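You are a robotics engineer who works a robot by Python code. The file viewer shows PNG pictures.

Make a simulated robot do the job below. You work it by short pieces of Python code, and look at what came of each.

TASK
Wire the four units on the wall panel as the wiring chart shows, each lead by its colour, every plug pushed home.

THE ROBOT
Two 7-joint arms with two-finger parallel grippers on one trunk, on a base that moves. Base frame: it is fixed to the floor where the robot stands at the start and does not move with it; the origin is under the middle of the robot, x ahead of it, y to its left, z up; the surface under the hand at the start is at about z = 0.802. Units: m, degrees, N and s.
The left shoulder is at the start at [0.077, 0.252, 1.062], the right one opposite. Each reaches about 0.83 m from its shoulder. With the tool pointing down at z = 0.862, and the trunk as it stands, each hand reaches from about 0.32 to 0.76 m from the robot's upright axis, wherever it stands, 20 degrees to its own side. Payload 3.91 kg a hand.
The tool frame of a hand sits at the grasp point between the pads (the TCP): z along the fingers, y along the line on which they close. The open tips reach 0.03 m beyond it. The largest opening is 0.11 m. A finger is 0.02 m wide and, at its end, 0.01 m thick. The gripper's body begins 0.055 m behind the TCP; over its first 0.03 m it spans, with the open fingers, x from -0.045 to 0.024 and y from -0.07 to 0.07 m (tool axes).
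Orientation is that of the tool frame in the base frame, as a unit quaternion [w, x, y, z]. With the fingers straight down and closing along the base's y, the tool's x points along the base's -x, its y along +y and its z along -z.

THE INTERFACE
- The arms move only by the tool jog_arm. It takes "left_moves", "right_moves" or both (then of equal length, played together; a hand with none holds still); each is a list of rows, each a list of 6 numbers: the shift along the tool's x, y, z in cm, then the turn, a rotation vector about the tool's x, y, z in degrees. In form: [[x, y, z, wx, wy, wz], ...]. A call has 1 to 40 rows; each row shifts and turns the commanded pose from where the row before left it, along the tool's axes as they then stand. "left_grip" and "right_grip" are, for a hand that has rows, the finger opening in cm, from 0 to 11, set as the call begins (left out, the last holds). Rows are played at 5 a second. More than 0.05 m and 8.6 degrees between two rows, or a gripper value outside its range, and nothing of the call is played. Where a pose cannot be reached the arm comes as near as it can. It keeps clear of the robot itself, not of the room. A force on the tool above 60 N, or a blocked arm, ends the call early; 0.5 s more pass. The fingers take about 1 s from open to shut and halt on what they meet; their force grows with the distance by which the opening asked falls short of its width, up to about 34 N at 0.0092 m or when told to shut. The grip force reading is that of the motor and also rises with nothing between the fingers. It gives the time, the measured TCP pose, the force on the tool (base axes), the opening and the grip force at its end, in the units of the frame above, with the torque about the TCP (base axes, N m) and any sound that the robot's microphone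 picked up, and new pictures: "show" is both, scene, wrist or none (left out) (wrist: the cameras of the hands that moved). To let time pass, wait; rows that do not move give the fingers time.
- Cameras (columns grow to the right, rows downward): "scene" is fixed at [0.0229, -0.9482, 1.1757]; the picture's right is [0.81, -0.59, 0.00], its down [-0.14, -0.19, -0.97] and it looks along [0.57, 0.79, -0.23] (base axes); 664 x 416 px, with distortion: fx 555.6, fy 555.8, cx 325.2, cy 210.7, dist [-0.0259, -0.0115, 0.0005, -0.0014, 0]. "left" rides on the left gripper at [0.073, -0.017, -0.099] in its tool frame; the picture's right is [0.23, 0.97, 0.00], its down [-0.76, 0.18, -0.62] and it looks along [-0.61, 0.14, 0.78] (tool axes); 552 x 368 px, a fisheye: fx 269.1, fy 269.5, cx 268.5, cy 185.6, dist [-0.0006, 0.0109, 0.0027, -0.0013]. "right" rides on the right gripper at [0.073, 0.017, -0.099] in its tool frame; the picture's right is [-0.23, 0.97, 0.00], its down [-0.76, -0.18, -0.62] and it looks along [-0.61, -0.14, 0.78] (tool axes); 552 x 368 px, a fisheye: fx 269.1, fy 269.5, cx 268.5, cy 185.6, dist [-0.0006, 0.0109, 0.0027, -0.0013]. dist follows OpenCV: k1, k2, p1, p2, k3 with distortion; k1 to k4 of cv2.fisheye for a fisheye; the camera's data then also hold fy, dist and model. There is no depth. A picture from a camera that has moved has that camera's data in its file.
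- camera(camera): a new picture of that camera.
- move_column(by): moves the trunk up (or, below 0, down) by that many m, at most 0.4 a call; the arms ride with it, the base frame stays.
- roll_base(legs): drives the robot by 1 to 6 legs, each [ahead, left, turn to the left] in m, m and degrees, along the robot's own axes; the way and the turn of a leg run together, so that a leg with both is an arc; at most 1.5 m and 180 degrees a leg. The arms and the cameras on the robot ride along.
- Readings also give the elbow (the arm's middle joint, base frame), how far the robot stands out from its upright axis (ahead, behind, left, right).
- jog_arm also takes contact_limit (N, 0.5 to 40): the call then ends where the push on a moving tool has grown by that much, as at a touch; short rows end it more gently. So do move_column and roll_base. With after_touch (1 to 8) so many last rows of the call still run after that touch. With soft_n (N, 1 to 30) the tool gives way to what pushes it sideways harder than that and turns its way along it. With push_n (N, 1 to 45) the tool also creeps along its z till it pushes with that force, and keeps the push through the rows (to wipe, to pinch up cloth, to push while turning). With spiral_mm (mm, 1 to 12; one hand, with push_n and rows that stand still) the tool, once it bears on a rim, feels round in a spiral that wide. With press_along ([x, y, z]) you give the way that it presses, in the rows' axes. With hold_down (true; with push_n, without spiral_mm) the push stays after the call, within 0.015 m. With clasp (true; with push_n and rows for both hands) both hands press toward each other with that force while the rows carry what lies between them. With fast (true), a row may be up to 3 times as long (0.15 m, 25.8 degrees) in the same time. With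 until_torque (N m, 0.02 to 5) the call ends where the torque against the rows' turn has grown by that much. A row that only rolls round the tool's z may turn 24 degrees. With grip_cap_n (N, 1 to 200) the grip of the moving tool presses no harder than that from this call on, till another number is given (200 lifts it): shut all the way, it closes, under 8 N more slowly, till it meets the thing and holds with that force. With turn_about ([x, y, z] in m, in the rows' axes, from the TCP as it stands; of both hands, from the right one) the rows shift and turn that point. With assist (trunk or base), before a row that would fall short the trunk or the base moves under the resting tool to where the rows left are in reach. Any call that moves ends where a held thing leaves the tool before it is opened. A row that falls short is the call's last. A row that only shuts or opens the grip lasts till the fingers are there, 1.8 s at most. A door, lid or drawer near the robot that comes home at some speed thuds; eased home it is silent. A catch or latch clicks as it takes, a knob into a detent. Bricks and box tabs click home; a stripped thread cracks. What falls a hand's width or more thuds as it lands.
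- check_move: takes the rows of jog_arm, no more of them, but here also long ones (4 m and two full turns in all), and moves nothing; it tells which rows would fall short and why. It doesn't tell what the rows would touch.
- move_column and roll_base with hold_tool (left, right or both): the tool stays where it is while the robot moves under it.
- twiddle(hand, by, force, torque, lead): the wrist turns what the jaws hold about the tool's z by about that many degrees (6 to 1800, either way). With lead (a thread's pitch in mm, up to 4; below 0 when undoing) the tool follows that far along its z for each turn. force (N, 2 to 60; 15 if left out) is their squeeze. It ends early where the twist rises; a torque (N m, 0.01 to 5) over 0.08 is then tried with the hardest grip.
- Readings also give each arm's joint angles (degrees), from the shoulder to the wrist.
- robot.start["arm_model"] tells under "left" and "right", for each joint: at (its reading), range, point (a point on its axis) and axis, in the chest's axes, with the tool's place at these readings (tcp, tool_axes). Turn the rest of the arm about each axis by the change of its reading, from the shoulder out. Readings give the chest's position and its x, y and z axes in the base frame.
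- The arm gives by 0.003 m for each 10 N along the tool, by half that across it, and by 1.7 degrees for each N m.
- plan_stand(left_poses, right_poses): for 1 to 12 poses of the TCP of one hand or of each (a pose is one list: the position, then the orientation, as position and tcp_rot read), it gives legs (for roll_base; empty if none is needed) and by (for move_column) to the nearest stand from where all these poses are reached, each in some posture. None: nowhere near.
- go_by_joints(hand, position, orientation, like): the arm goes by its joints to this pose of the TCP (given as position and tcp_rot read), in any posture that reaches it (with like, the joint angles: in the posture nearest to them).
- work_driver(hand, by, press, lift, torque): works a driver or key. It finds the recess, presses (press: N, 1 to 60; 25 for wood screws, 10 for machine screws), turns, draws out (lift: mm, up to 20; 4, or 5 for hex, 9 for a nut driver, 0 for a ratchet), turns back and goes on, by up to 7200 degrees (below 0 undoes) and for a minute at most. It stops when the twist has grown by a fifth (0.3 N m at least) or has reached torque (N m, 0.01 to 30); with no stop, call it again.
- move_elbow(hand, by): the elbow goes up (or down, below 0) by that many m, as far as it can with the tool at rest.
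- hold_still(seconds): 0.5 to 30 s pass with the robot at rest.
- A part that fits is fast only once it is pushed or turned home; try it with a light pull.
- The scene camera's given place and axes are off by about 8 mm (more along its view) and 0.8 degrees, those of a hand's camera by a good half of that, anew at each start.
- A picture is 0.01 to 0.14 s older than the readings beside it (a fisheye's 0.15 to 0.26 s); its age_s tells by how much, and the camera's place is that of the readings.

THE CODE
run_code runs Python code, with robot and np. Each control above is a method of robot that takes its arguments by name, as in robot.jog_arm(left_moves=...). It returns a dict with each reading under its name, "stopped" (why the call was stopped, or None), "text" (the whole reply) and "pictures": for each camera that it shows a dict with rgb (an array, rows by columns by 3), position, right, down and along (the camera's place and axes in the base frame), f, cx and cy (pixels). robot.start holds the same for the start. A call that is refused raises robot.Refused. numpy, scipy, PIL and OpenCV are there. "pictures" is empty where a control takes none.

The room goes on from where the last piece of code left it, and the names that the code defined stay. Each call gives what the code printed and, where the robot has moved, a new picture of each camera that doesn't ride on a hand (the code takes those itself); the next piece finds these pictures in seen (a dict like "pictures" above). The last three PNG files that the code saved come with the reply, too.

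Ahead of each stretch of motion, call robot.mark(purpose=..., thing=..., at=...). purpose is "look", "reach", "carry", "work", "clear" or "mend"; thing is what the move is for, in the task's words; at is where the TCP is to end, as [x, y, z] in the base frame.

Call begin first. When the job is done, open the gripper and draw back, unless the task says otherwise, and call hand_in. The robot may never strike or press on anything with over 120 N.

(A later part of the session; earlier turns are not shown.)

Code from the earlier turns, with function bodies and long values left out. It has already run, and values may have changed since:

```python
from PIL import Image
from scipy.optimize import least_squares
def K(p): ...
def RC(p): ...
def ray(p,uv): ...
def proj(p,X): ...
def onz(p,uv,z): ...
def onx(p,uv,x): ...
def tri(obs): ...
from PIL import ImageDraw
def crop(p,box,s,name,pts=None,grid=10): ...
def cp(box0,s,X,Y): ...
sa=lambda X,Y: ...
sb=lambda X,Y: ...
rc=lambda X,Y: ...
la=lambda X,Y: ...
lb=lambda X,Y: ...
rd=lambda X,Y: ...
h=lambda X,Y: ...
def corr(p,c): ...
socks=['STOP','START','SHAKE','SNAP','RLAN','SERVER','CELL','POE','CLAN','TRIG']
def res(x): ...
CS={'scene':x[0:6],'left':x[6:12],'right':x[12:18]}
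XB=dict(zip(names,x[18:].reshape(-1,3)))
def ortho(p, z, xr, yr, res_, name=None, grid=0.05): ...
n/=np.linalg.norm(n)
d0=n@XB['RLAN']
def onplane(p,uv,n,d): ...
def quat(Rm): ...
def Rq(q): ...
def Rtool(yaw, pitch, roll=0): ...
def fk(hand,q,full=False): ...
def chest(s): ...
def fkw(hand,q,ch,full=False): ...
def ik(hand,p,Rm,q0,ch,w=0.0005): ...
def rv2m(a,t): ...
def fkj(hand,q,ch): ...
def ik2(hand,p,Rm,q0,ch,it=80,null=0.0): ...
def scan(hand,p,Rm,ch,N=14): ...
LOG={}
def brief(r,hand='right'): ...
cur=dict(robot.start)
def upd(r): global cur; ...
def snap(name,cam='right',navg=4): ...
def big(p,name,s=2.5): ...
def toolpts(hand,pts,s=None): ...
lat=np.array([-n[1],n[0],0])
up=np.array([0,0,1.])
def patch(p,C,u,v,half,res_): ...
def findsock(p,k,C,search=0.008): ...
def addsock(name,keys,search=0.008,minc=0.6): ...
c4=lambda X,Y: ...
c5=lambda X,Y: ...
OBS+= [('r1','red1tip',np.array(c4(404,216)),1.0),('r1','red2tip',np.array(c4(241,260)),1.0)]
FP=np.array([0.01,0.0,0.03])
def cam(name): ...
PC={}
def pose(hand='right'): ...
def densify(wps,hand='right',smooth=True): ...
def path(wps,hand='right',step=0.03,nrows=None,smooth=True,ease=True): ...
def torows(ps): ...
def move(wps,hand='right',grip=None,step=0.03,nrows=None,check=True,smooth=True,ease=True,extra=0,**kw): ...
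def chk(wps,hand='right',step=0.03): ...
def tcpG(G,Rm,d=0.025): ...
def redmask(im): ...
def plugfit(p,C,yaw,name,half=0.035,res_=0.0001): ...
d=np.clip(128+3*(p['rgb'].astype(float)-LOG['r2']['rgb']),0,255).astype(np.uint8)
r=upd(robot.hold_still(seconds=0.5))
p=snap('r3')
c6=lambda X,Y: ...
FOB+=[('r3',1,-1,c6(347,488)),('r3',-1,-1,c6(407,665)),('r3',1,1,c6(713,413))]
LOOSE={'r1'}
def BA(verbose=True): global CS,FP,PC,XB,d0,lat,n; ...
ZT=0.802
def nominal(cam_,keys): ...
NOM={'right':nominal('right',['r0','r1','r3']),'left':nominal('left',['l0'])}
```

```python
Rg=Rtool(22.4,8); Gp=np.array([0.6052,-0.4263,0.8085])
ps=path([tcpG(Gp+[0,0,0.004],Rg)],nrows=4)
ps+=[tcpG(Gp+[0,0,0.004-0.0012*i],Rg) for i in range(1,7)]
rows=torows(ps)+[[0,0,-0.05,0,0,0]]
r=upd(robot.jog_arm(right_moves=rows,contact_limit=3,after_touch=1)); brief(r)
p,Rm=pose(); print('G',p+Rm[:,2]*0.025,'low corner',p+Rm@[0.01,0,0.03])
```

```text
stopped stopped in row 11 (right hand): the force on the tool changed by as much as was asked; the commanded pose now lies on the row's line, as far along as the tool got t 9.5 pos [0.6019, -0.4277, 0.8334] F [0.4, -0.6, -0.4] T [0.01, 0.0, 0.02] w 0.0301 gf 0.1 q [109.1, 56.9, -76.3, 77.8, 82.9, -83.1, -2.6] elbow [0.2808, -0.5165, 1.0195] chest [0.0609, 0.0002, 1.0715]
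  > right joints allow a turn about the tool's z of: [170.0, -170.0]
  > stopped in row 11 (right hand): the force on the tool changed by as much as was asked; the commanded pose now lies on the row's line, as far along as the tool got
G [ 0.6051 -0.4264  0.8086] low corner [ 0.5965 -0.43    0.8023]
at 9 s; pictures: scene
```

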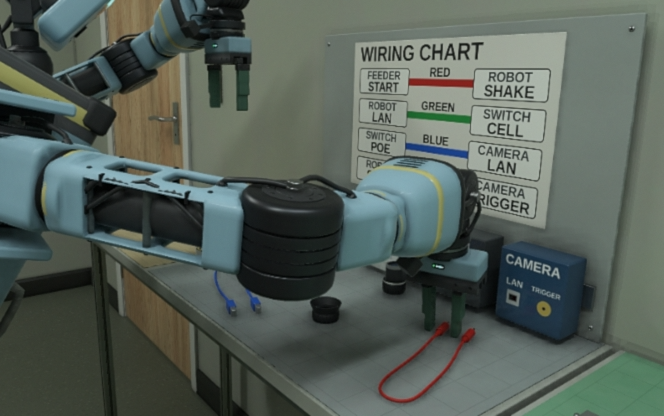

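```python
r=upd(robot.jog_arm(right_moves=[[0]*6]*3,right_grip=0)); brief(r)
p=snap('r4'); big(p,'a.png')
def toolcam(name):
    p=LOG[name]; q=corr(NOM[p['cam']],CS[p['cam']]); q['rgb']=p['rgb']; return q
crop(p,(220,90,340,200),8,'b.png')
```

```text
stopped None t 10.4 pos [0.6024, -0.4284, 0.8333] F [0.5, -0.3, 0.2] T [-0.01, -0.03, 0.01] w 0.0111 gf 34.1 q [109.2, 56.8, -76.3, 77.6, 82.9, -83.1, -2.8] elbow [0.2809, -0.5126, 1.0213] chest [0.061, 0.0002, 1.0715]
  > right joints allow a turn about the tool's z of: [170.0, -170.0]
at 10 s; pictures: scene, a.png, b.png
```

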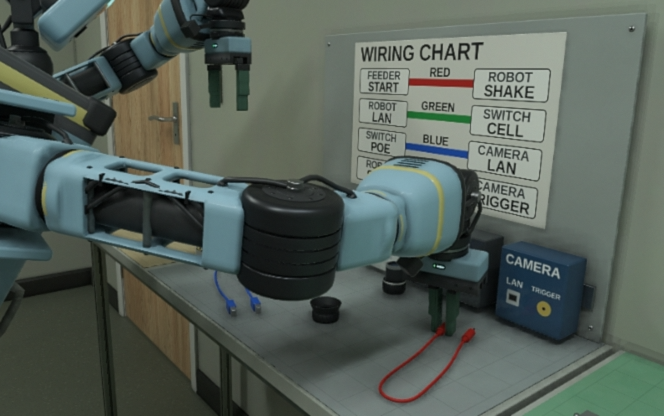

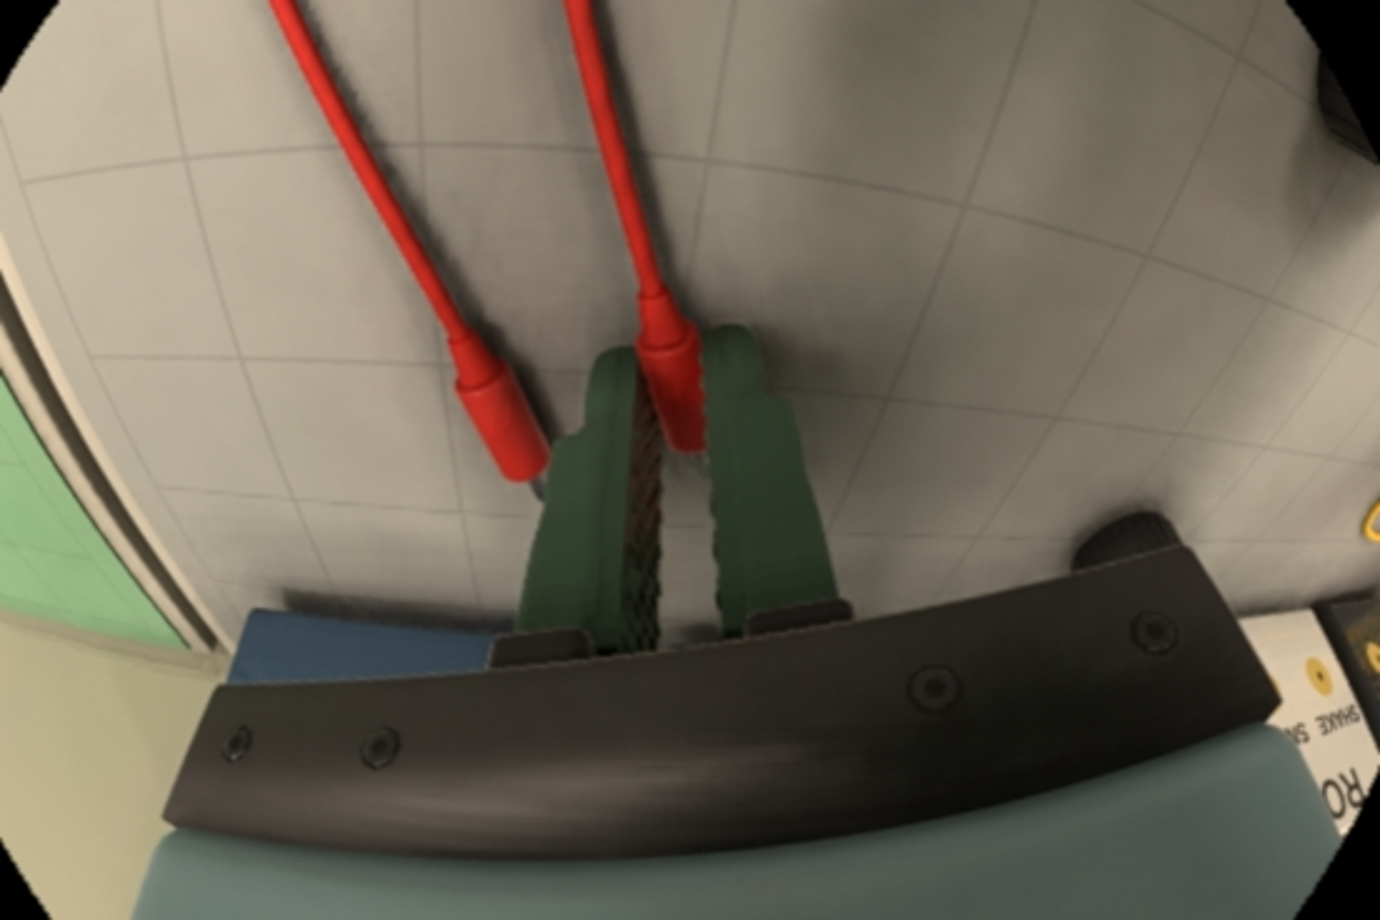

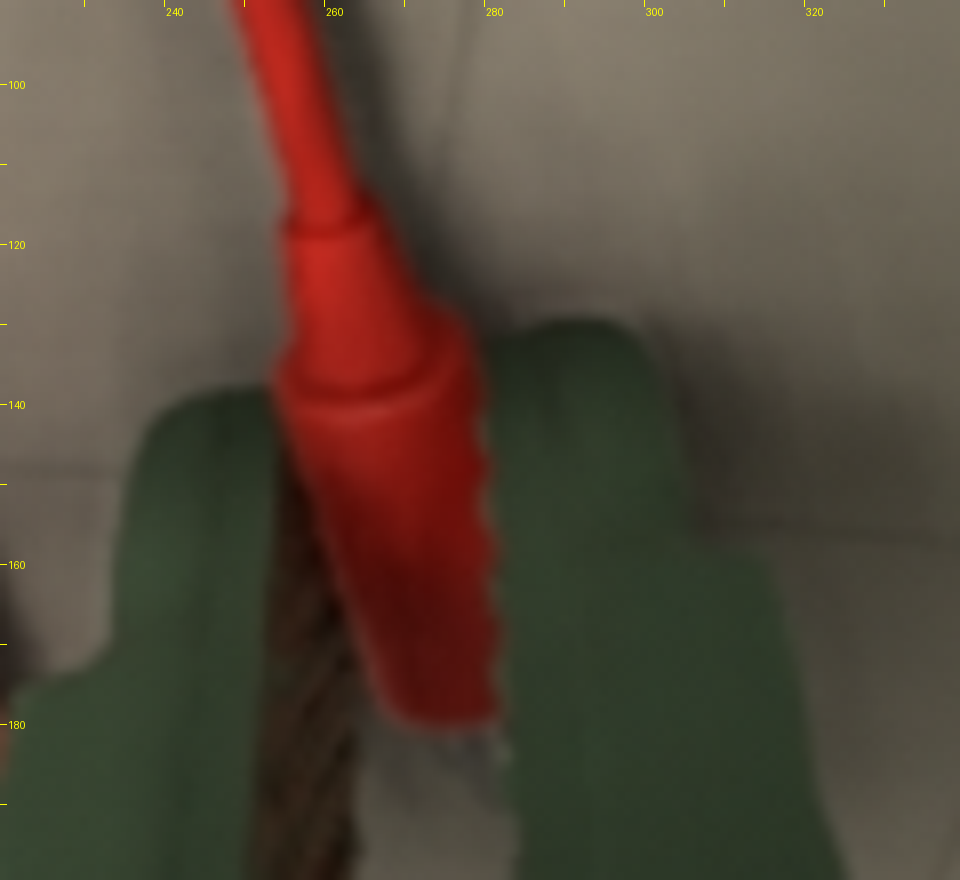

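```python
snap('s4','scene')
ch=chest(cur); pp,RR,pts,J=fkj('right',cur['right_joint angles'],ch); print(pp,pose()[0],pts)
E,W=pts[3],pts[5]
mk=[]
for s in np.linspace(0,1,6):
    for dz in (-0.06,0,0.06): mk.append(E+(W-E)*s+[0,0,dz])
crop(cam('s4'),(220,130,520,350),4.5,'a.png',proj(cam('s4'),mk+list(toolpts('right',[[.073,.017,-.099]]))))
PY=np.degrees(np.arctan2(n[1],n[0]))
Rs=Rtool(PY,8,-8)
pre=XB['START']-n*(0.014+0.013+0.012)
wps=[tcpG(Gp+[0,0.01,0.06],Rg),tcpG([0.62,-0.30,0.935],Rtool(12,8)),tcpG([0.635,-0.10,0.93],Rtool(PY,8,-5)),tcpG(pre+[0,0,0.03],Rs)]
chk(wps)
q=np.array(cur['right_joint angles'])
for p_,R_ in path(wps+[tcpG(pre,Rs)])[::2]:
    q,ep,er,pts=ik2('right',p_,R_,q,ch); c=p_+R_@[.073,.017,-.099]
    print(p_.round(3),q.round(0),pts[3].round(3),'cam',c.round(3),round(np.hypot(*(c-XB['towertop'])[:2]),3))
pl,Rl=pose('left')
chk([(np.array([0.38,0.44,1.09]),Rl)],'left')
```

```text
[ 0.6039 -0.4276  0.834 ] [ 0.6024 -0.4284  0.8333] [[ 0.0779 -0.1818  1.0608]
 [ 0.0779 -0.2518  1.0608]
 [ 0.1311 -0.3354  1.0483]
 [ 0.2807 -0.5143  1.0207]
 [ 0.3833 -0.5088  1.0185]
 [ 0.5797 -0.4379  1.0222]
 [ 0.5867 -0.4349  0.9677]]
every row is in reach
[ 0.602 -0.428  0.833] [109.  57. -76.  78.  83. -83.  -3.] [ 0.279 -0.515  1.021] cam [ 0.517 -0.446  0.921] 0.382
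[ 0.602 -0.424  0.873] [113.  57. -75.  79.  84. -88.  -1.] [ 0.281 -0.516  1.035] cam [ 0.516 -0.441  0.961] 0.378
[ 0.604 -0.4    0.916] [117.  55. -74.  81.  84. -93.   5.] [ 0.292 -0.508  1.049] cam [ 0.517 -0.414  1.004] 0.35
[ 0.611 -0.346  0.95 ] [121.  49. -74.  82.  84. -97.  16.] [ 0.317 -0.485  1.062] cam [ 0.524 -0.353  1.037] 0.29
[ 0.618 -0.289  0.96 ] [122.  43. -74.  82.  84. -98.  27.] [ 0.342 -0.456  1.068] cam [ 0.53  -0.289  1.048] 0.226
[ 0.622 -0.232  0.959] [123.  36. -76.  81.  82. -99.  35.] [ 0.365 -0.422  1.071] cam [ 0.534 -0.226  1.047] 0.163
[ 0.626 -0.173  0.958] [ 124.   27.  -77.   78.   80. -100.   43.] [ 0.387 -0.379  1.074] cam [ 0.538 -0.16   1.045] 0.098
[ 0.63  -0.116  0.956] [ 124.   18.  -78.   73.   79. -101.   49.] [ 0.403 -0.329  1.078] cam [ 0.542 -0.097  1.042] 0.038
[ 0.636 -0.057  0.943] [ 125.    8.  -80.   63.   77. -100.   50.] [ 0.411 -0.269  1.078] cam [ 0.549 -0.035  1.029] 0.036
[ 0.642 -0.019  0.905] [122.   0. -83.  55.  74. -97.  50.] [ 0.411 -0.224  1.063] cam [0.555 0.006 0.989] 0.075
[ 0.642 -0.019  0.876] [120.   1. -84.  55.  73. -94.  50.] [ 0.411 -0.225  1.048] cam [0.555 0.006 0.96 ] 0.075
left hand would fall short: row 15, 16 (row 15: joint 1, 6 at its end (1 is at the shoulder); short by 0.021 m and 0.0 degrees; another posture of the arm reaches the last pose; with assist the robot looks for a place from which the rows are in reach)
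at 10 s; pictures: scene, a.png
```

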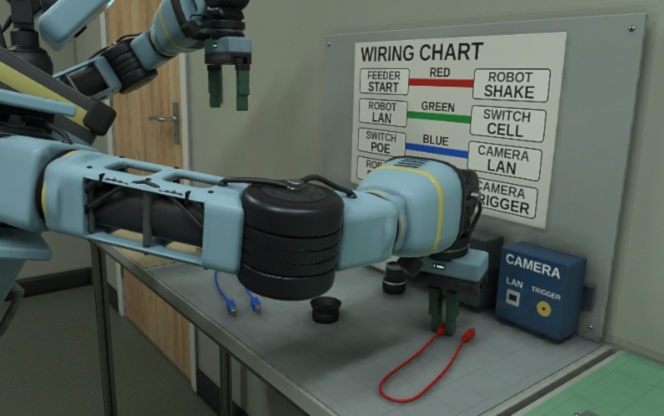

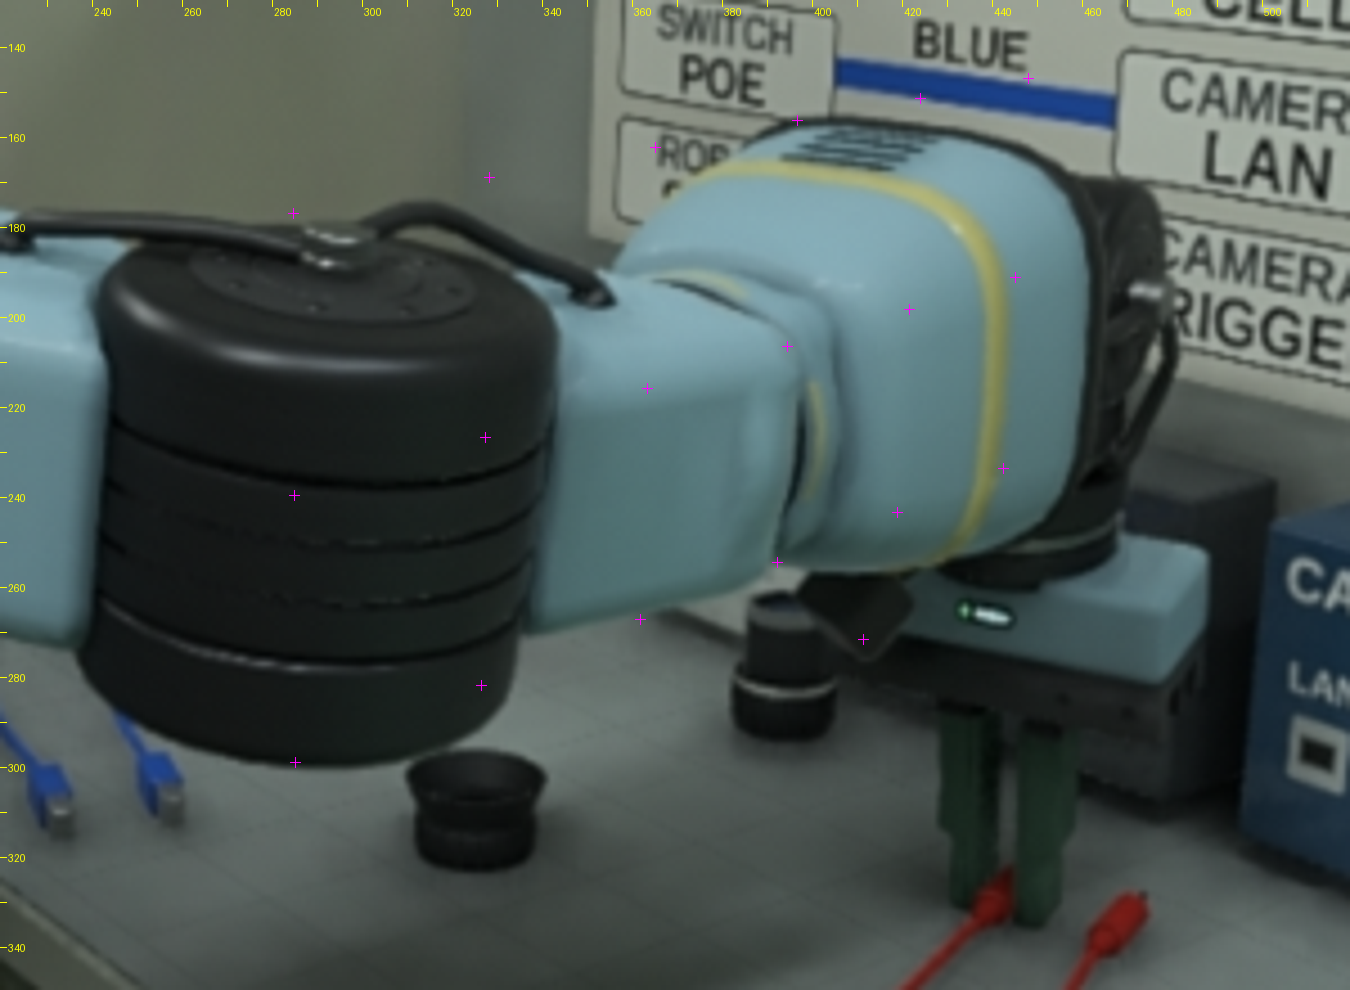

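```python
def move2(wr,wl,step=0.03,extra=0,**kw):
    pr=path(wr,'right',step); N=len(pr)-1
    plf=path(wl,'left',nrows=N)
    r=upd(robot.jog_arm(right_moves=torows(pr)+[[0]*6]*extra,left_moves=torows(plf)+[[0]*6]*extra,**kw)); brief(r); brief(r,'left'); return r
wl=[(np.array([0.44,0.38,1.10]),Rl)]
chk(wl,'left')
robot.mark(purpose='carry',thing='red lead, first plug to FEEDER START',at=[0.667,-0.018,0.876])
r=move2([tcpG(Gp+[0,0.01,0.06],Rg),tcpG([0.62,-0.31,0.93],Rtool(12,8)),tcpG([0.632,-0.17,0.935],Rtool(PY,8,-3))],wl,step=0.025,extra=2)
big(snap('r5'),'a.png'); big(snap('l5','left'),'b.png')
```

```text
every row is in reach
stopped None t 14.1 pos [0.627, -0.1687, 0.9584] F [-0.3, 0.0, -0.8] T [0.0, -0.02, 0.01] w 0.0111 gf 33.9 q [123.3, 26.3, -76.2, 77.4, 79.4, -100.8, 46.5] elbow [0.3877, -0.3739, 1.0724] chest [0.061, 0.0001, 1.0713]
  > left joints allow a turn about the tool's z of: [210.0, -130.0]
  > right joints allow a turn about the tool's z of: [130.0, -220.0]
stopped None t 14.1 pos [0.4404, 0.3813, 1.1011] F [-0.4, 0.3, -0.6] T [0.03, 0.01, -0.01] w 0.1098 gf 0.0 q [155.1, 65.3, -90.5, 102.2, 111.0, -115.1, 41.7] elbow [0.2194, 0.5442, 1.1464] chest [0.061, 0.0001, 1.0713]
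  > left joints allow a turn about the tool's z of: [210.0, -130.0]
  > right joints allow a turn about the tool's z of: [130.0, -220.0]
at 14 s; pictures: scene, a.png, b.png
```

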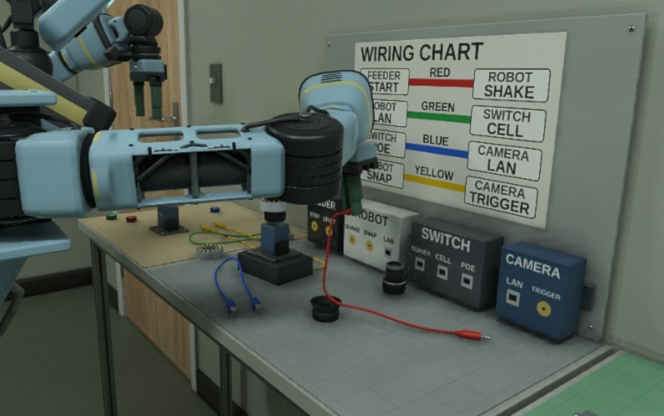

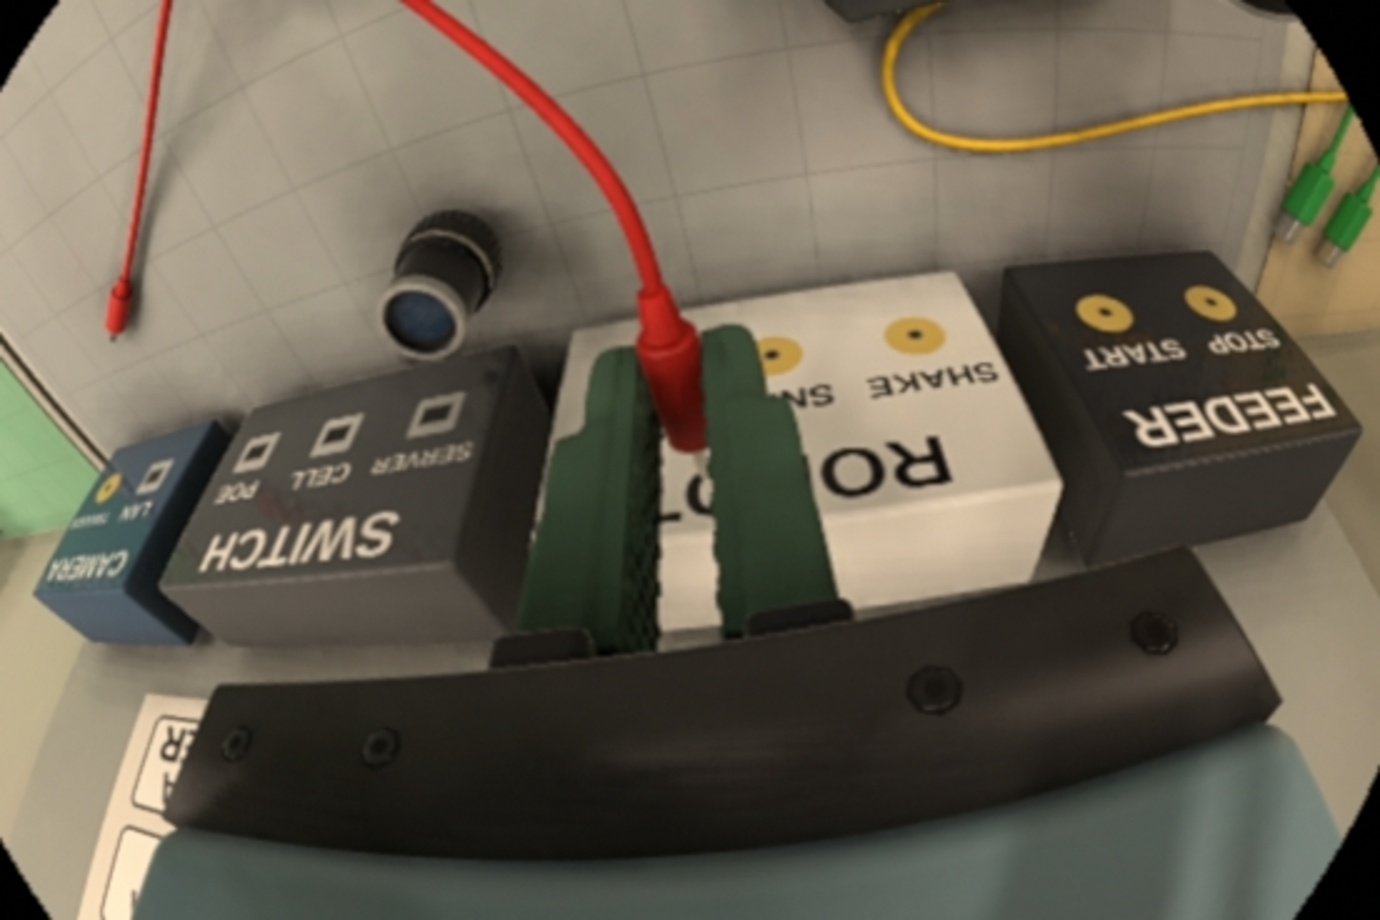

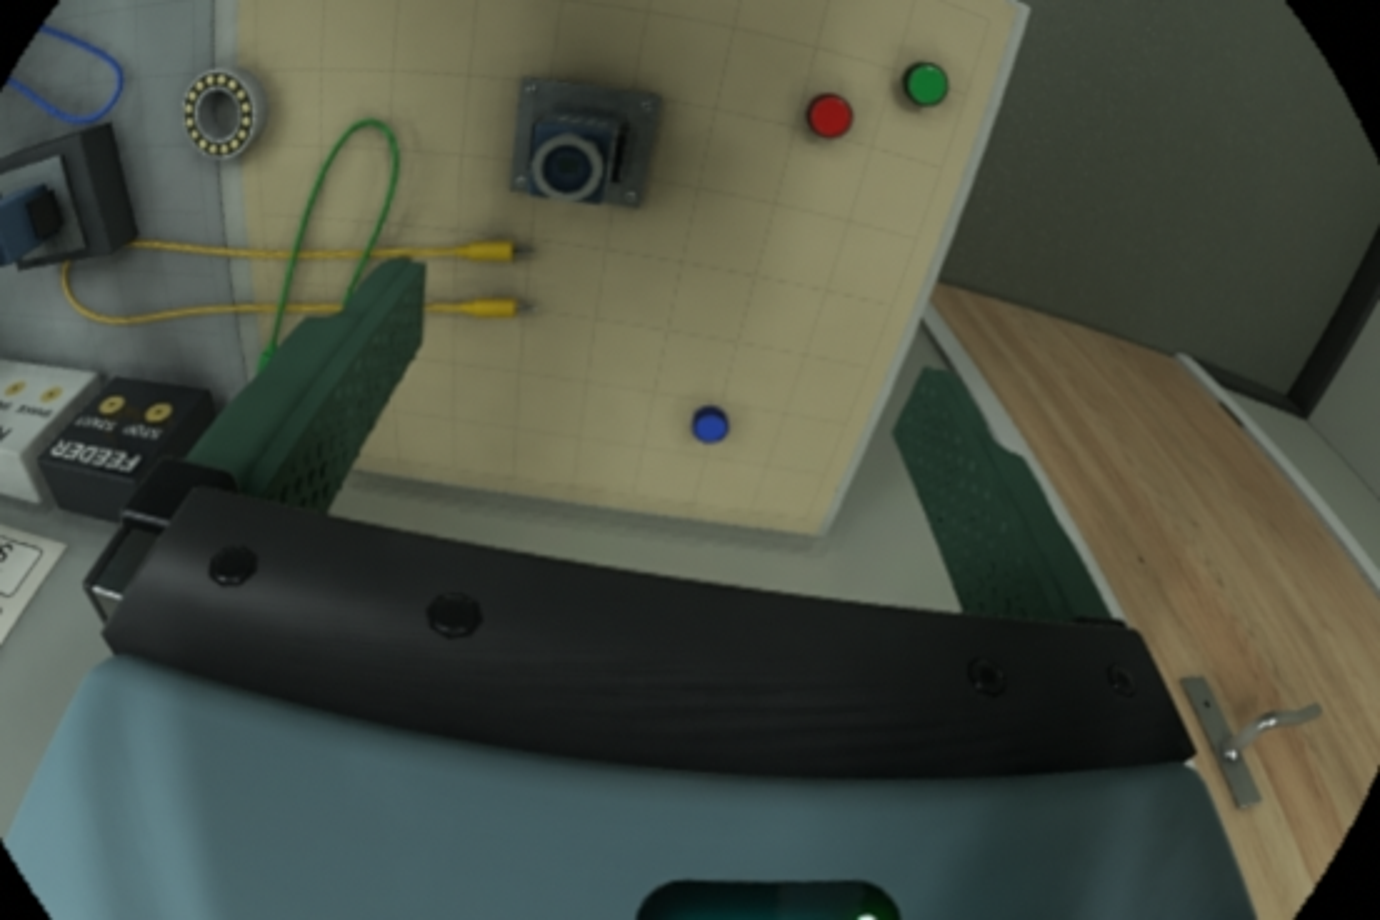

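```python
i1=addsock('r5',['STOP','START','SHAKE','SERVER','CELL','POE','CLAN','TRIG'],0.006)
i2=addsock('l5',['STOP','START','SHAKE','SNAP'],0.008)
NOM['right']=nominal('right',['r0','r1','r3','r4','r5']); NOM['left']=nominal('left',['l0','l5'])
BA(1)
def roundplug(Gc,ax,upv,Lb=0.028,rb=0.006,pin=0.013):
    # wireframe points of a barrel plug with body centre Gc
    sd=np.cross(upv,ax); out=[]
    for a,r_ in [(-Lb/2,rb),(Lb/2,rb),(-Lb/2-0.010,0.003),(Lb/2+pin,0.0015)]:
        for t in np.radians(np.arange(0,360,20)): out.append(Gc+ax*a+r_*(np.cos(t)*sd+np.sin(t)*upv))
    return np.array(out)
def dots(p,box,s,name,pts):
    im=crop(p,box,s,name); d=ImageDraw.Draw(im)
    for u,v in pts:
        X=(u-box[0]+.5)*s;Y=(v-box[1]+.5)*s; d.ellipse([X-1.5,Y-1.5,X+1.5,Y+1.5],fill=(0,255,255))
    im.save(name); return im
def axes_tool(th): return np.array([-np.cos(np.radians(th)),0,np.sin(np.radians(th))]),np.array([-np.sin(np.radians(th)),0,-np.cos(np.radians(th))])
axT,upT=axes_tool(8)
Gt=np.array([0,0,0.0255])
tc=toolcam('r5'); dots(tc,(230,100,310,205),10,'a.png',proj(tc,roundplug(Gt,axT,upT)))
```

```text
r5 STOP [483.9 120.6] 0.97 [0.4 2. ]
r5 START [441.4 124.7] 0.97 [0.6 2. ]
r5 SHAKE [365.6 133.6] 0.97 [0.8 2. ]
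r5 SERVER [173.7 165.4] 0.97 [0.4 2. ]
r5 CELL [134.2 173.4] 0.98 [0.4 2.2]
r5 POE [102.  180.5] 0.97 [0.4 2.2]
r5 CLAN [ 61.3 190.2] 0.92 [-0.2  2. ]
r5 TRIG [ 42.9 194.7] 0.89 [-0.6  2. ]
l5 STOP [ 62.8 164.6] 0.91 [-0.4  1.4]
l5 START [ 44.3 161.5] 0.88 [-0.8  1.8]
l5 SHAKE [ 20.  157.4] 0.88 [-0.4  2.2]
l5 SNAP [  5.6 154.9] 0.87 [-0.4  2.4]
cost 14.6 nres 265 yaw 2.63 FP [ 9.7503  0.9667 29.8732]
scene [-1.9  3.  -1.6] [-0.24 -0.58 -0.87]
left [-1.9  3.9  3.2] [0.03 0.19 0.03]
right [-1.9 -2.6  5.9] [-0.04  0.09 -0.15]
  l0 [-0.1 -0.1  0.1] [0.02 0.05 0.03]
  l5 [-0.  0. -0.] [-0.01 -0.05 -0.03]
  r0 [-0.  0.  0.] [ 0.    0.02 -0.05]
  r1 [-2.5 -1.3  0.6] [0.46 0.06 0.63]
  r3 [-0.1 -0.5  0.2] [ 0.1  -0.03  0.12]
  r5 [ 0.2  0.4 -0.4] [-0.11  0.03 -0.01]
CELL [ 0.699  -0.3339  0.8507] [1.  0.6 1. ] [('l0', [0.2, -0.1]), ('r1', [-0.0, 0.0]), ('r5', [-0.0, 0.1])]
CLAN [ 0.7054 -0.4729  0.8507] [1.1 0.8 1. ] [('l0', [0.1, -0.1]), ('r1', [0.0, 0.0]), ('r5', [-0.1, -0.0])]
POE [ 0.7014 -0.3858  0.8507] [1.  0.7 1. ] [('l0', [0.2, -0.0]), ('r1', [-0.0, -0.0]), ('r5', [0.0, 0.1])]
RLAN [ 0.693  -0.2007  0.8507] [1.  0.8 1. ] [('s0', [-0.0, 0.1]), ('r0', [0.0, 0.1])]
SERVER [ 0.6967 -0.2822  0.8507] [1.  0.6 1. ] [('r0', [0.0, 0.0]), ('l0', [0.1, -0.0]), ('r5', [-0.0, -0.0])]
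SHAKE [ 0.6882 -0.0971  0.8507] [1.  0.6 1. ] [('r3', [-0.2, 0.0]), ('r5', [0.1, -0.0]), ('l5', [-0.2, 0.1])]
SNAP [ 0.6906 -0.1487  0.8507] [1.  0.8 1. ] [('s0', [-0.1, 0.0]), ('r0', [-0.1, -0.0]), ('l5', [-0.1, 0.1])]
START [ 0.6847 -0.0204  0.8507] [1.  0.6 1. ] [('r3', [-0.0, 0.1]), ('r5', [0.1, 0.0]), ('l5', [-0.2, 0.0])]
STOP [0.6823 0.0316 0.8507] [1.1 0.7 1. ] [('r1', [0.0, 0.1]), ('r5', [0.1, 0.0]), ('l5', [0.1, -0.1])]
TRIG [ 0.7079 -0.5249  0.8508] [1.2 0.8 1. ] [('r0', [0.1, -0.0]), ('r3', [0.0, -0.2]), ('r5', [-0.2, 0.0])]
at 14 s; pictures: a.png
```

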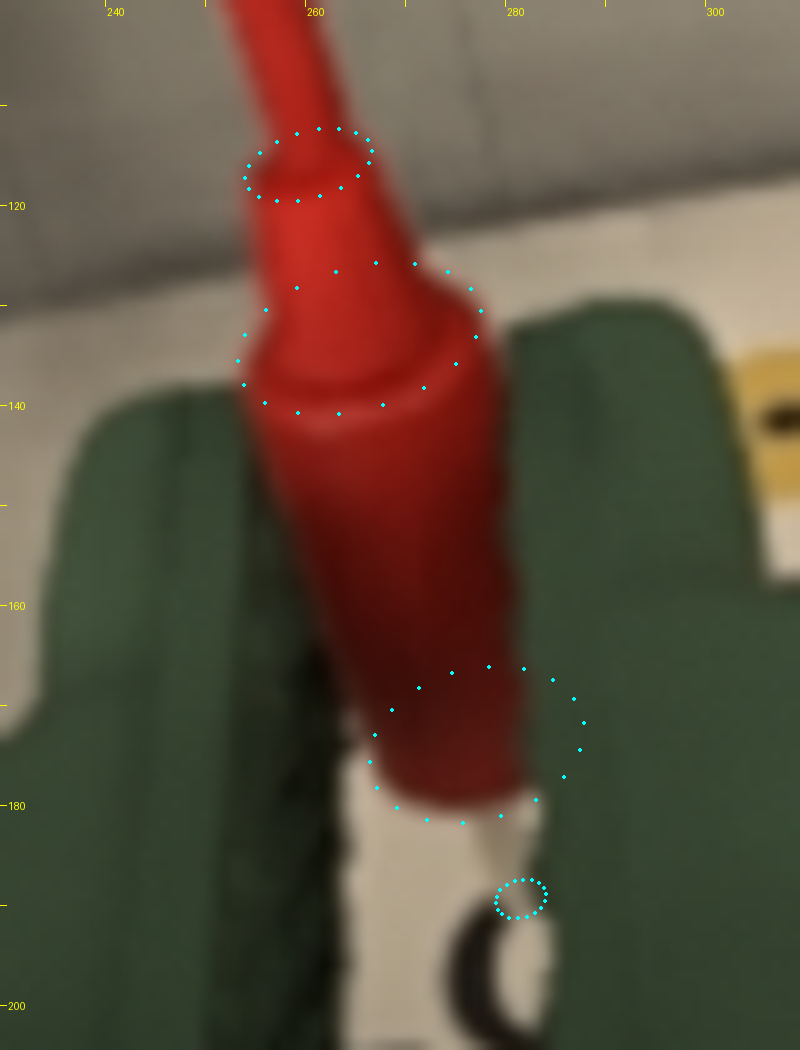

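```python
PY=np.degrees(np.arctan2(n[1],n[0])); Rs=Rtool(PY,8,-7); DG=0.0255
pre=XB['START']-n*0.034
wps=[tcpG([0.642,-0.07,0.922],Rtool(PY,8,-5),DG),tcpG(pre+[0,0,0.035],Rs,DG),tcpG(pre,Rs,DG)]
r=move(wps,step=0.02,extra=2)
p=snap('r6'); big(p,'a.png'); snap('s6','scene')
i1=addsock('r6',['STOP','SHAKE','SNAP'],0.004)
pp,RR=pose(); c=cam('r6')
dots(c,(220,100,340,230),8,'b.png',proj(c,np.vstack([roundplug(pp+RR@Gt,RR@axT,RR@upT),[XB['START']+0.0115*(np.cos(t)*lat+np.sin(t)*up) for t in np.radians(np.arange(0,360,15))],[XB['START']]])))
```

```text
stopped None t 17.1 pos [0.6483, -0.019, 0.8777] F [0.5, 0.4, 0.5] T [-0.01, 0.02, -0.01] w 0.0111 gf 34.2 q [118.6, 0.1, -82.5, 53.2, 71.7, -93.7, 48.9] elbow [0.4112, -0.2235, 1.0466] chest [0.0588, -0.0007, 1.0738]
  > right joints allow a turn about the tool's z of: [130.0, -220.0]
err mm [1.2 0.1 1.9] deg [ 0.17 -0.35 -0.2 ]
r6 STOP [372.  190.1] 0.98 [-0.6 -1.6]
r6 SHAKE [174.6 205.8] 0.96 [-1.8 -1.6]
r6 SNAP [121.8 209.2] 0.96 [-2.2 -1.6]
at 17 s; pictures: scene, a.png, b.png
```

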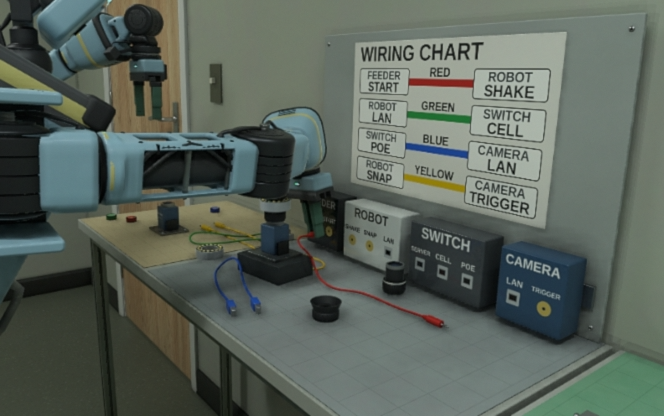

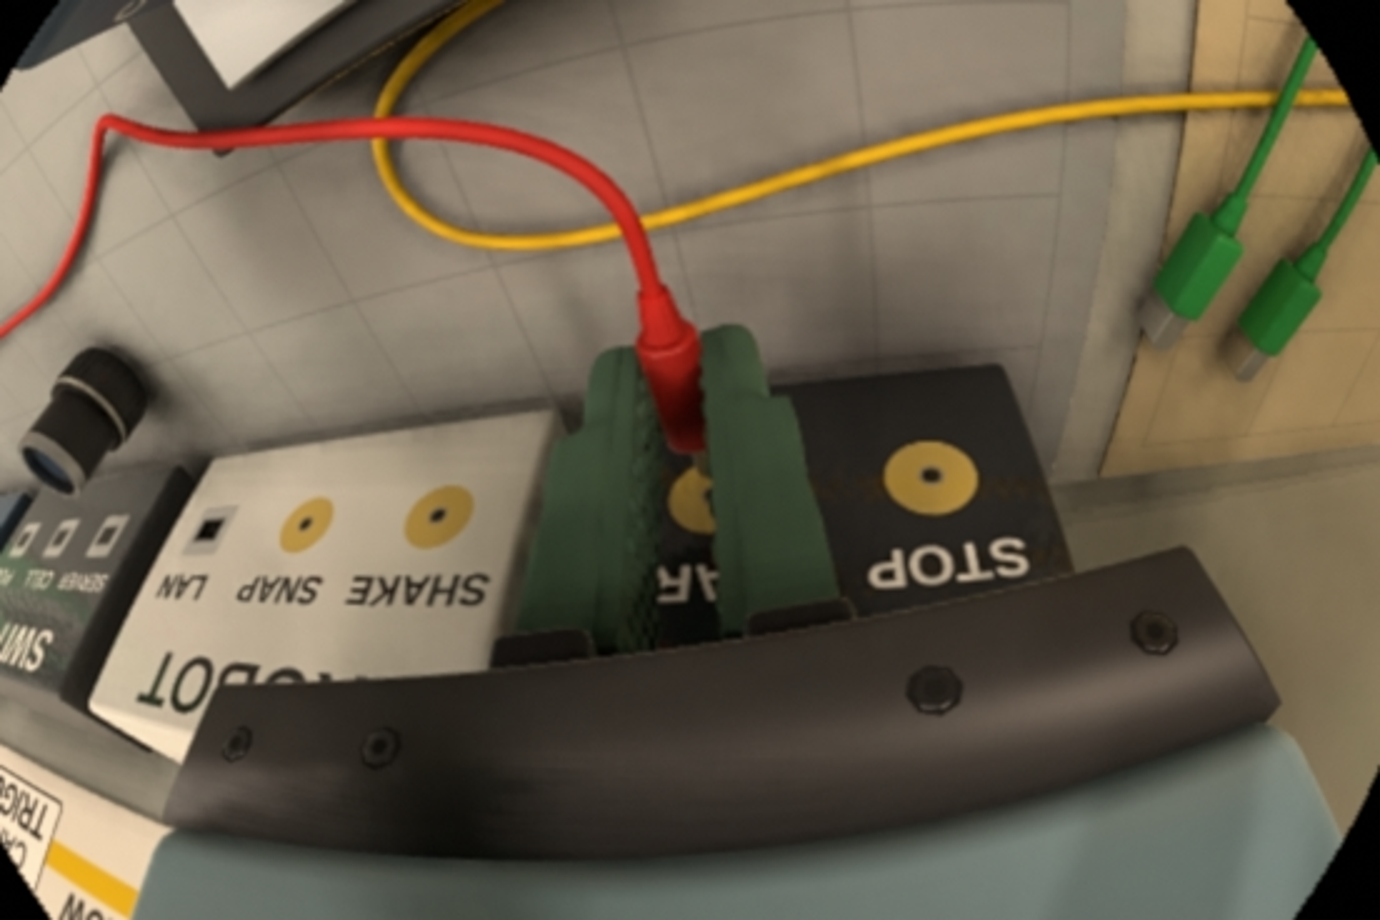

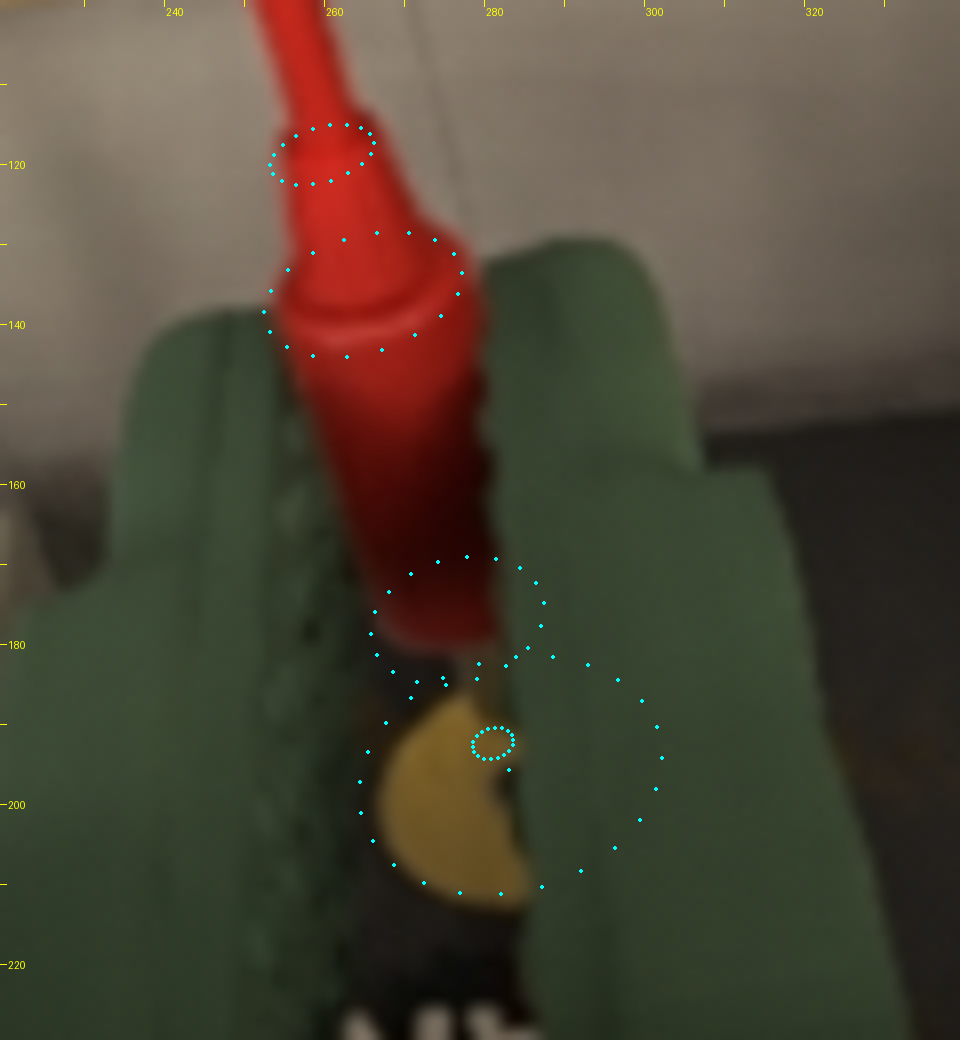

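```python
addsock('r6',['RLAN','SERVER','CELL'],0.005)
for k in ['r0','r1','r3','r4','r5','r6']:
    p=LOG[k]; print(k,p['Rt'].T@(p['position']-p['tcp']),p['Rt'].T@p['along'],p['Rt'].T@p['right'])
def tcp_from(name):
    c=cam(name); t=toolcam(name)
    Rw=RC(c)@RC(t).T
    return c['position']-Rw@t['position'],Rw
def locate(name,verbose=True):
    # per-picture pose fit against the fixed socket map
    ob=[o for o in OBS if o[0]==name]; X=np.array([XB[o[1]] for o in ob]); uv=np.array([o[2] for o in ob]); sg=np.array([o[3] for o in ob])
    def f(x): return np.r_[((proj(corr(LOG[name],CS[LOG[name]['cam']]+x),X)-uv)/sg[:,None]).ravel(),x[:3]/0.001,x[3:]/np.radians(0.15)]
    s=least_squares(f,np.zeros(6),x_scale=0.001,loss='soft_l1'); PC[name]=s.x
    if verbose: print(name,'shift',(s.x[:3]*1000).round(1),np.degrees(s.x[3:]).round(2),'res',(s.fun[:-6].reshape(-1,2)*sg[:,None]).round(1).tolist())
def offset(name,k,tipT,axT):
    p,Rm=tcp_from(name); d=p+Rm@tipT-XB[k]; a=Rm@axT
    print('tip rel. socket (depth, left, up) mm',(np.array([d@n,d@lat,d[2]])*1000).round(1),'axis (left, up) deg',np.degrees([a@lat,a[2]]).round(2),'roll',np.degrees(Rm[2,1]).round(2))
    return d
tipT=Gt+axT*0.027
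locate('r6'); offset('r6','START',tipT,axT)
BA(0); offset('r6','START',tipT,axT); print(tcp_from('r6')[0],pose()[0],XB['START'])
```

```text
r6 RLAN [ 83.3 211.5] 0.99 [-3.  -1.6]
r6 SERVER [ 42.2 213.8] 0.96 [-5.  -1.8]
r6 CELL [ 23.4 214.7] 0.9 [-5. -2.]
r0 [ 0.0737  0.0176 -0.0983] [-0.6072 -0.1429  0.7817] [-0.2289  0.9735  0.0001]
r1 [ 0.0729  0.0177 -0.0987] [-0.6076 -0.1412  0.7815] [-0.2268  0.9739 -0.0004]
r3 [ 0.0729  0.0169 -0.0981] [-0.6082 -0.1422  0.7808] [-0.2261  0.9741  0.0012]
r4 [ 0.0725  0.0173 -0.0975] [-0.6073 -0.14    0.7821] [-0.2274  0.9738 -0.0022]
r5 [ 0.0733  0.0165 -0.0972] [-0.6063 -0.1434  0.7822] [-0.2283  0.9735  0.0014]
r6 [ 0.0735  0.0174 -0.0956] [-0.6082 -0.1408  0.7811] [-0.2251  0.9743  0.0004]
r6 shift [-0.7 -1.  -0.1] [ 0.05 -0.09  0.01] res [[-0.0, -0.1], [-0.0, 0.0], [0.1, 0.0], [-0.0, 0.0], [-0.3, -0.1], [0.1, -0.2]]
tip rel. socket (depth, left, up) mm [-6.6 -0.6 -0.9] axis (left, up) deg [-0.14  0.33] roll -6.92
cost 16.4 nres 283 yaw 2.58 FP [ 9.7417  0.9425 29.8896]
scene [-2.1  3.2 -1.8] [-0.21 -0.54 -0.88]
left [-1.8  3.5  3.3] [-0.13  0.18  0.02]
right [-1.9 -2.8  6.1] [-0.12  0.06 -0.1 ]
  l5 [-0.   0.1 -0. ] [-0.02 -0.03 -0.04]
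  r0 [0. 0. 0.] [ 0.    0.06 -0.05]
  r1 [-2.6 -1.1  0.7] [0.41 0.06 0.6 ]
  r3 [-0.1 -0.2  0.2] [ 0.05 -0.05  0.09]
  r5 [ 0.4  0.7 -0.4] [-0.18  0.06 -0.  ]
  r6 [-0.3 -0.3  0. ] [ 0.04 -0.07  0.01]
tip rel. socket (depth, left, up) mm [-6.9 -0.5 -0.6] axis (left, up) deg [-0.08  0.34] roll -6.9
[ 0.648  -0.0193  0.8751] [ 0.6483 -0.019   0.8777] [ 0.6857 -0.0202  0.8509]
at 17 s; pictures: none, as the robot has not moved
```

```python
def relrows(name,steps):
    # steps: list of (depth,left,up) increments in mm, in panel axes -> rows in tool axes
    Rm=tcp_from(name)[1]
    return [[float(v) for v in np.r_[Rm.T@(n*s[0]+lat*s[1]+up*s[2])*0.1,0,0,0]] for s in steps]
def depthnow(p0): 
    d=pose()[0]-p0; return (np.array([d@n,d@lat,d[2]])*1000).round(1)
robot.mark(purpose='work',thing='push red plug into FEEDER START',at=list((XB['START']-n*0.014-Rs[:,2]*DG).round(3)))
p0=pose()[0]
r=upd(robot.jog_arm(right_moves=relrows('r6',[(3,0.5,0.6)]+[(2,0,0)]*10),contact_limit=8)); brief(r); print(depthnow(p0))
p=snap('r7'); big(p,'a.png')
```

```text
stopped stopped in row 11 (right hand): the force on the tool changed by as much as was asked; the commanded pose now lies on the row's line, as far along as the tool got t 19.7 pos [0.6651, -0.0183, 0.8761] F [-1.3, -0.3, 0.0] T [-0.02, 0.0, 0.01] w 0.0111 gf 34.0 q [119.0, -3.8, -82.0, 43.5, 71.4, -92.5, 43.4] elbow [0.409, -0.2026, 1.0502] chest [0.0586, -0.0006, 1.0738]
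  > right joints allow a turn about the tool's z of: [130.0, -210.0]
  > stopped in row 11 (right hand): the force on the tool changed by as much as was asked; the commanded pose now lies on the row's line, as far along as the tool got
[16.8 -0.1 -1.6]
at 20 s; pictures: scene, a.png
```

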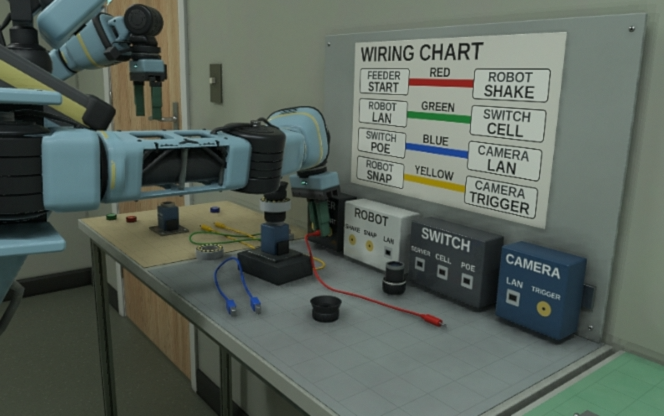

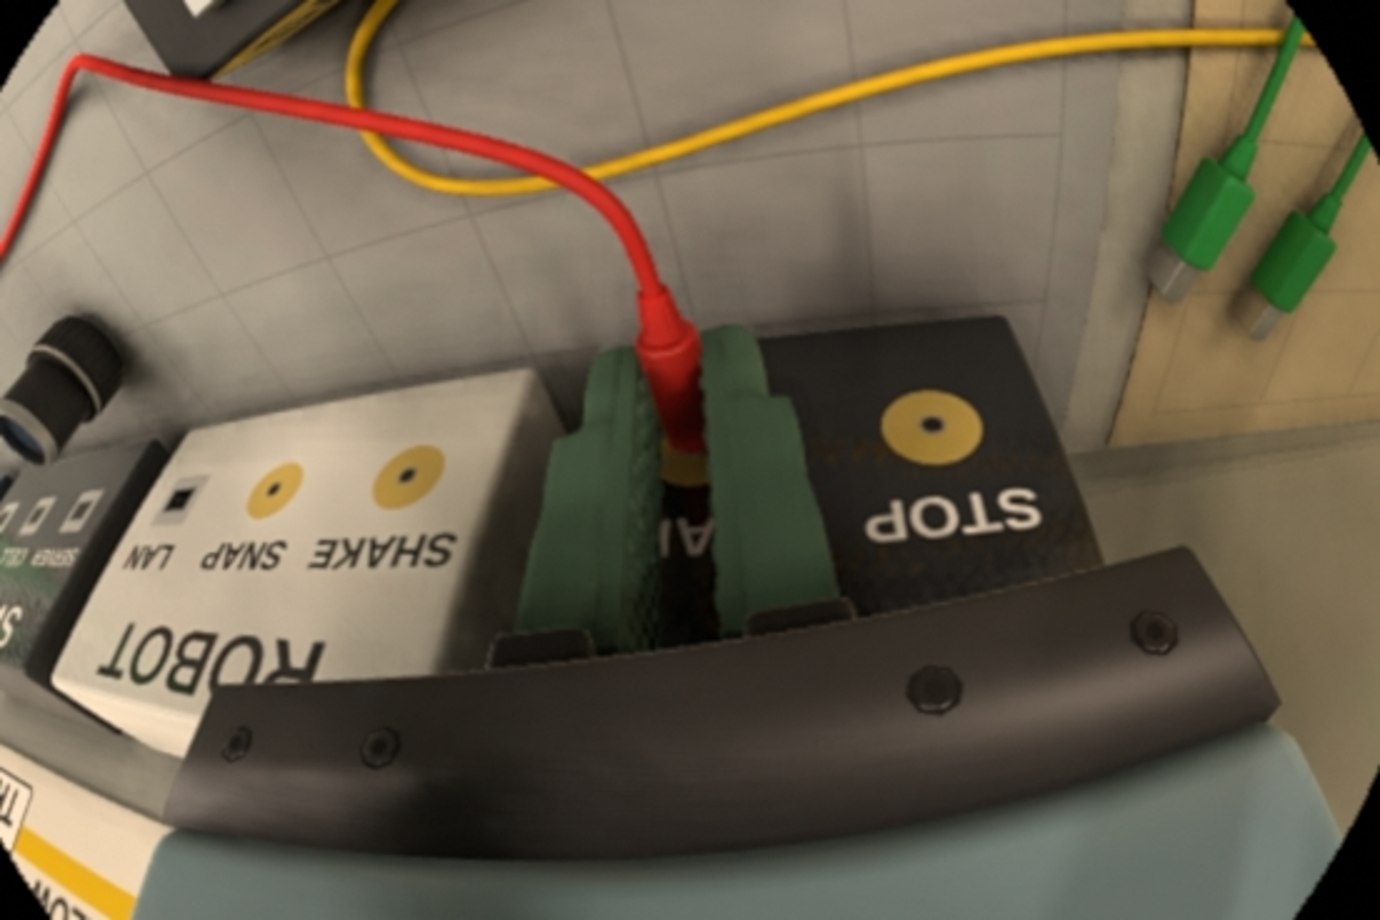

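```python
addsock('r7',['STOP','SHAKE','SNAP','RLAN'],0.004); locate('r7'); offset('r7','START',tipT,axT)
r=upd(robot.jog_arm(right_moves=relrows('r7',[(1.5,0,0)]*6)+[[0]*6]*2,contact_limit=22)); brief(r); print(depthnow(p0))
p=snap('r8'); big(p,'a.png')
addsock('r8',['STOP','SHAKE','SNAP','RLAN'],0.004); locate('r8'); offset('r8','START',tipT,axT)
```

```text
r7 STOP [372.5 169.7] 0.98 [-0.6 -0.2]
r7 SHAKE [162.3 190.1] 0.96 [-0.2 -0.4]
r7 SNAP [109.4 195.4] 0.97 [-0.2 -0.2]
r7 RLAN [ 71.3 199.5] 0.99 [ 0.2 -0.2]
r7 shift [-0.3 -0.1  0.7] [ 0.01 -0.01  0.  ] res [[-0.0, 0.0], [0.1, -0.2], [-0.1, 0.1], [0.1, 0.0]]
tip rel. socket (depth, left, up) mm [ 9.7  0.2 -0.5] axis (left, up) deg [-0.07 -0.17] roll -6.9
stopped None t 21.5 pos [0.6695, -0.0175, 0.8768] F [-14.2, -3.0, -0.2] T [0.0, 0.28, -0.09] w 0.0111 gf 33.9 q [119.4, -6.4, -81.7, 37.8, 71.5, -92.4, 40.3] elbow [0.4026, -0.1872, 1.0505] chest [0.0575, -0.0, 1.0735]
  > right joints allow a turn about the tool's z of: [130.0, -210.0]
  > heard: snap
[21.2  0.5 -0.9]
r8 STOP [372.6 163.6] 0.98 [0.  0.2]
r8 SHAKE [159.3 185.2] 0.96 [1.2 0.4]
r8 SNAP [106.4 191.5] 0.97 [1.6 0.4]
r8 RLAN [ 68.9 195.8] 0.99 [2.4 0.8]
r8 shift [0.4 0.1 0.9] [-0.02  0.02 -0.06] res [[-0.0, -0.0], [0.1, -0.0], [0.0, -0.1], [-0.0, 0.2]]
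tip rel. socket (depth, left, up) mm [14.   0.3 -0.4] axis (left, up) deg [-0.19 -0.92] roll -7.03
at 22 s; pictures: scene, a.png
```

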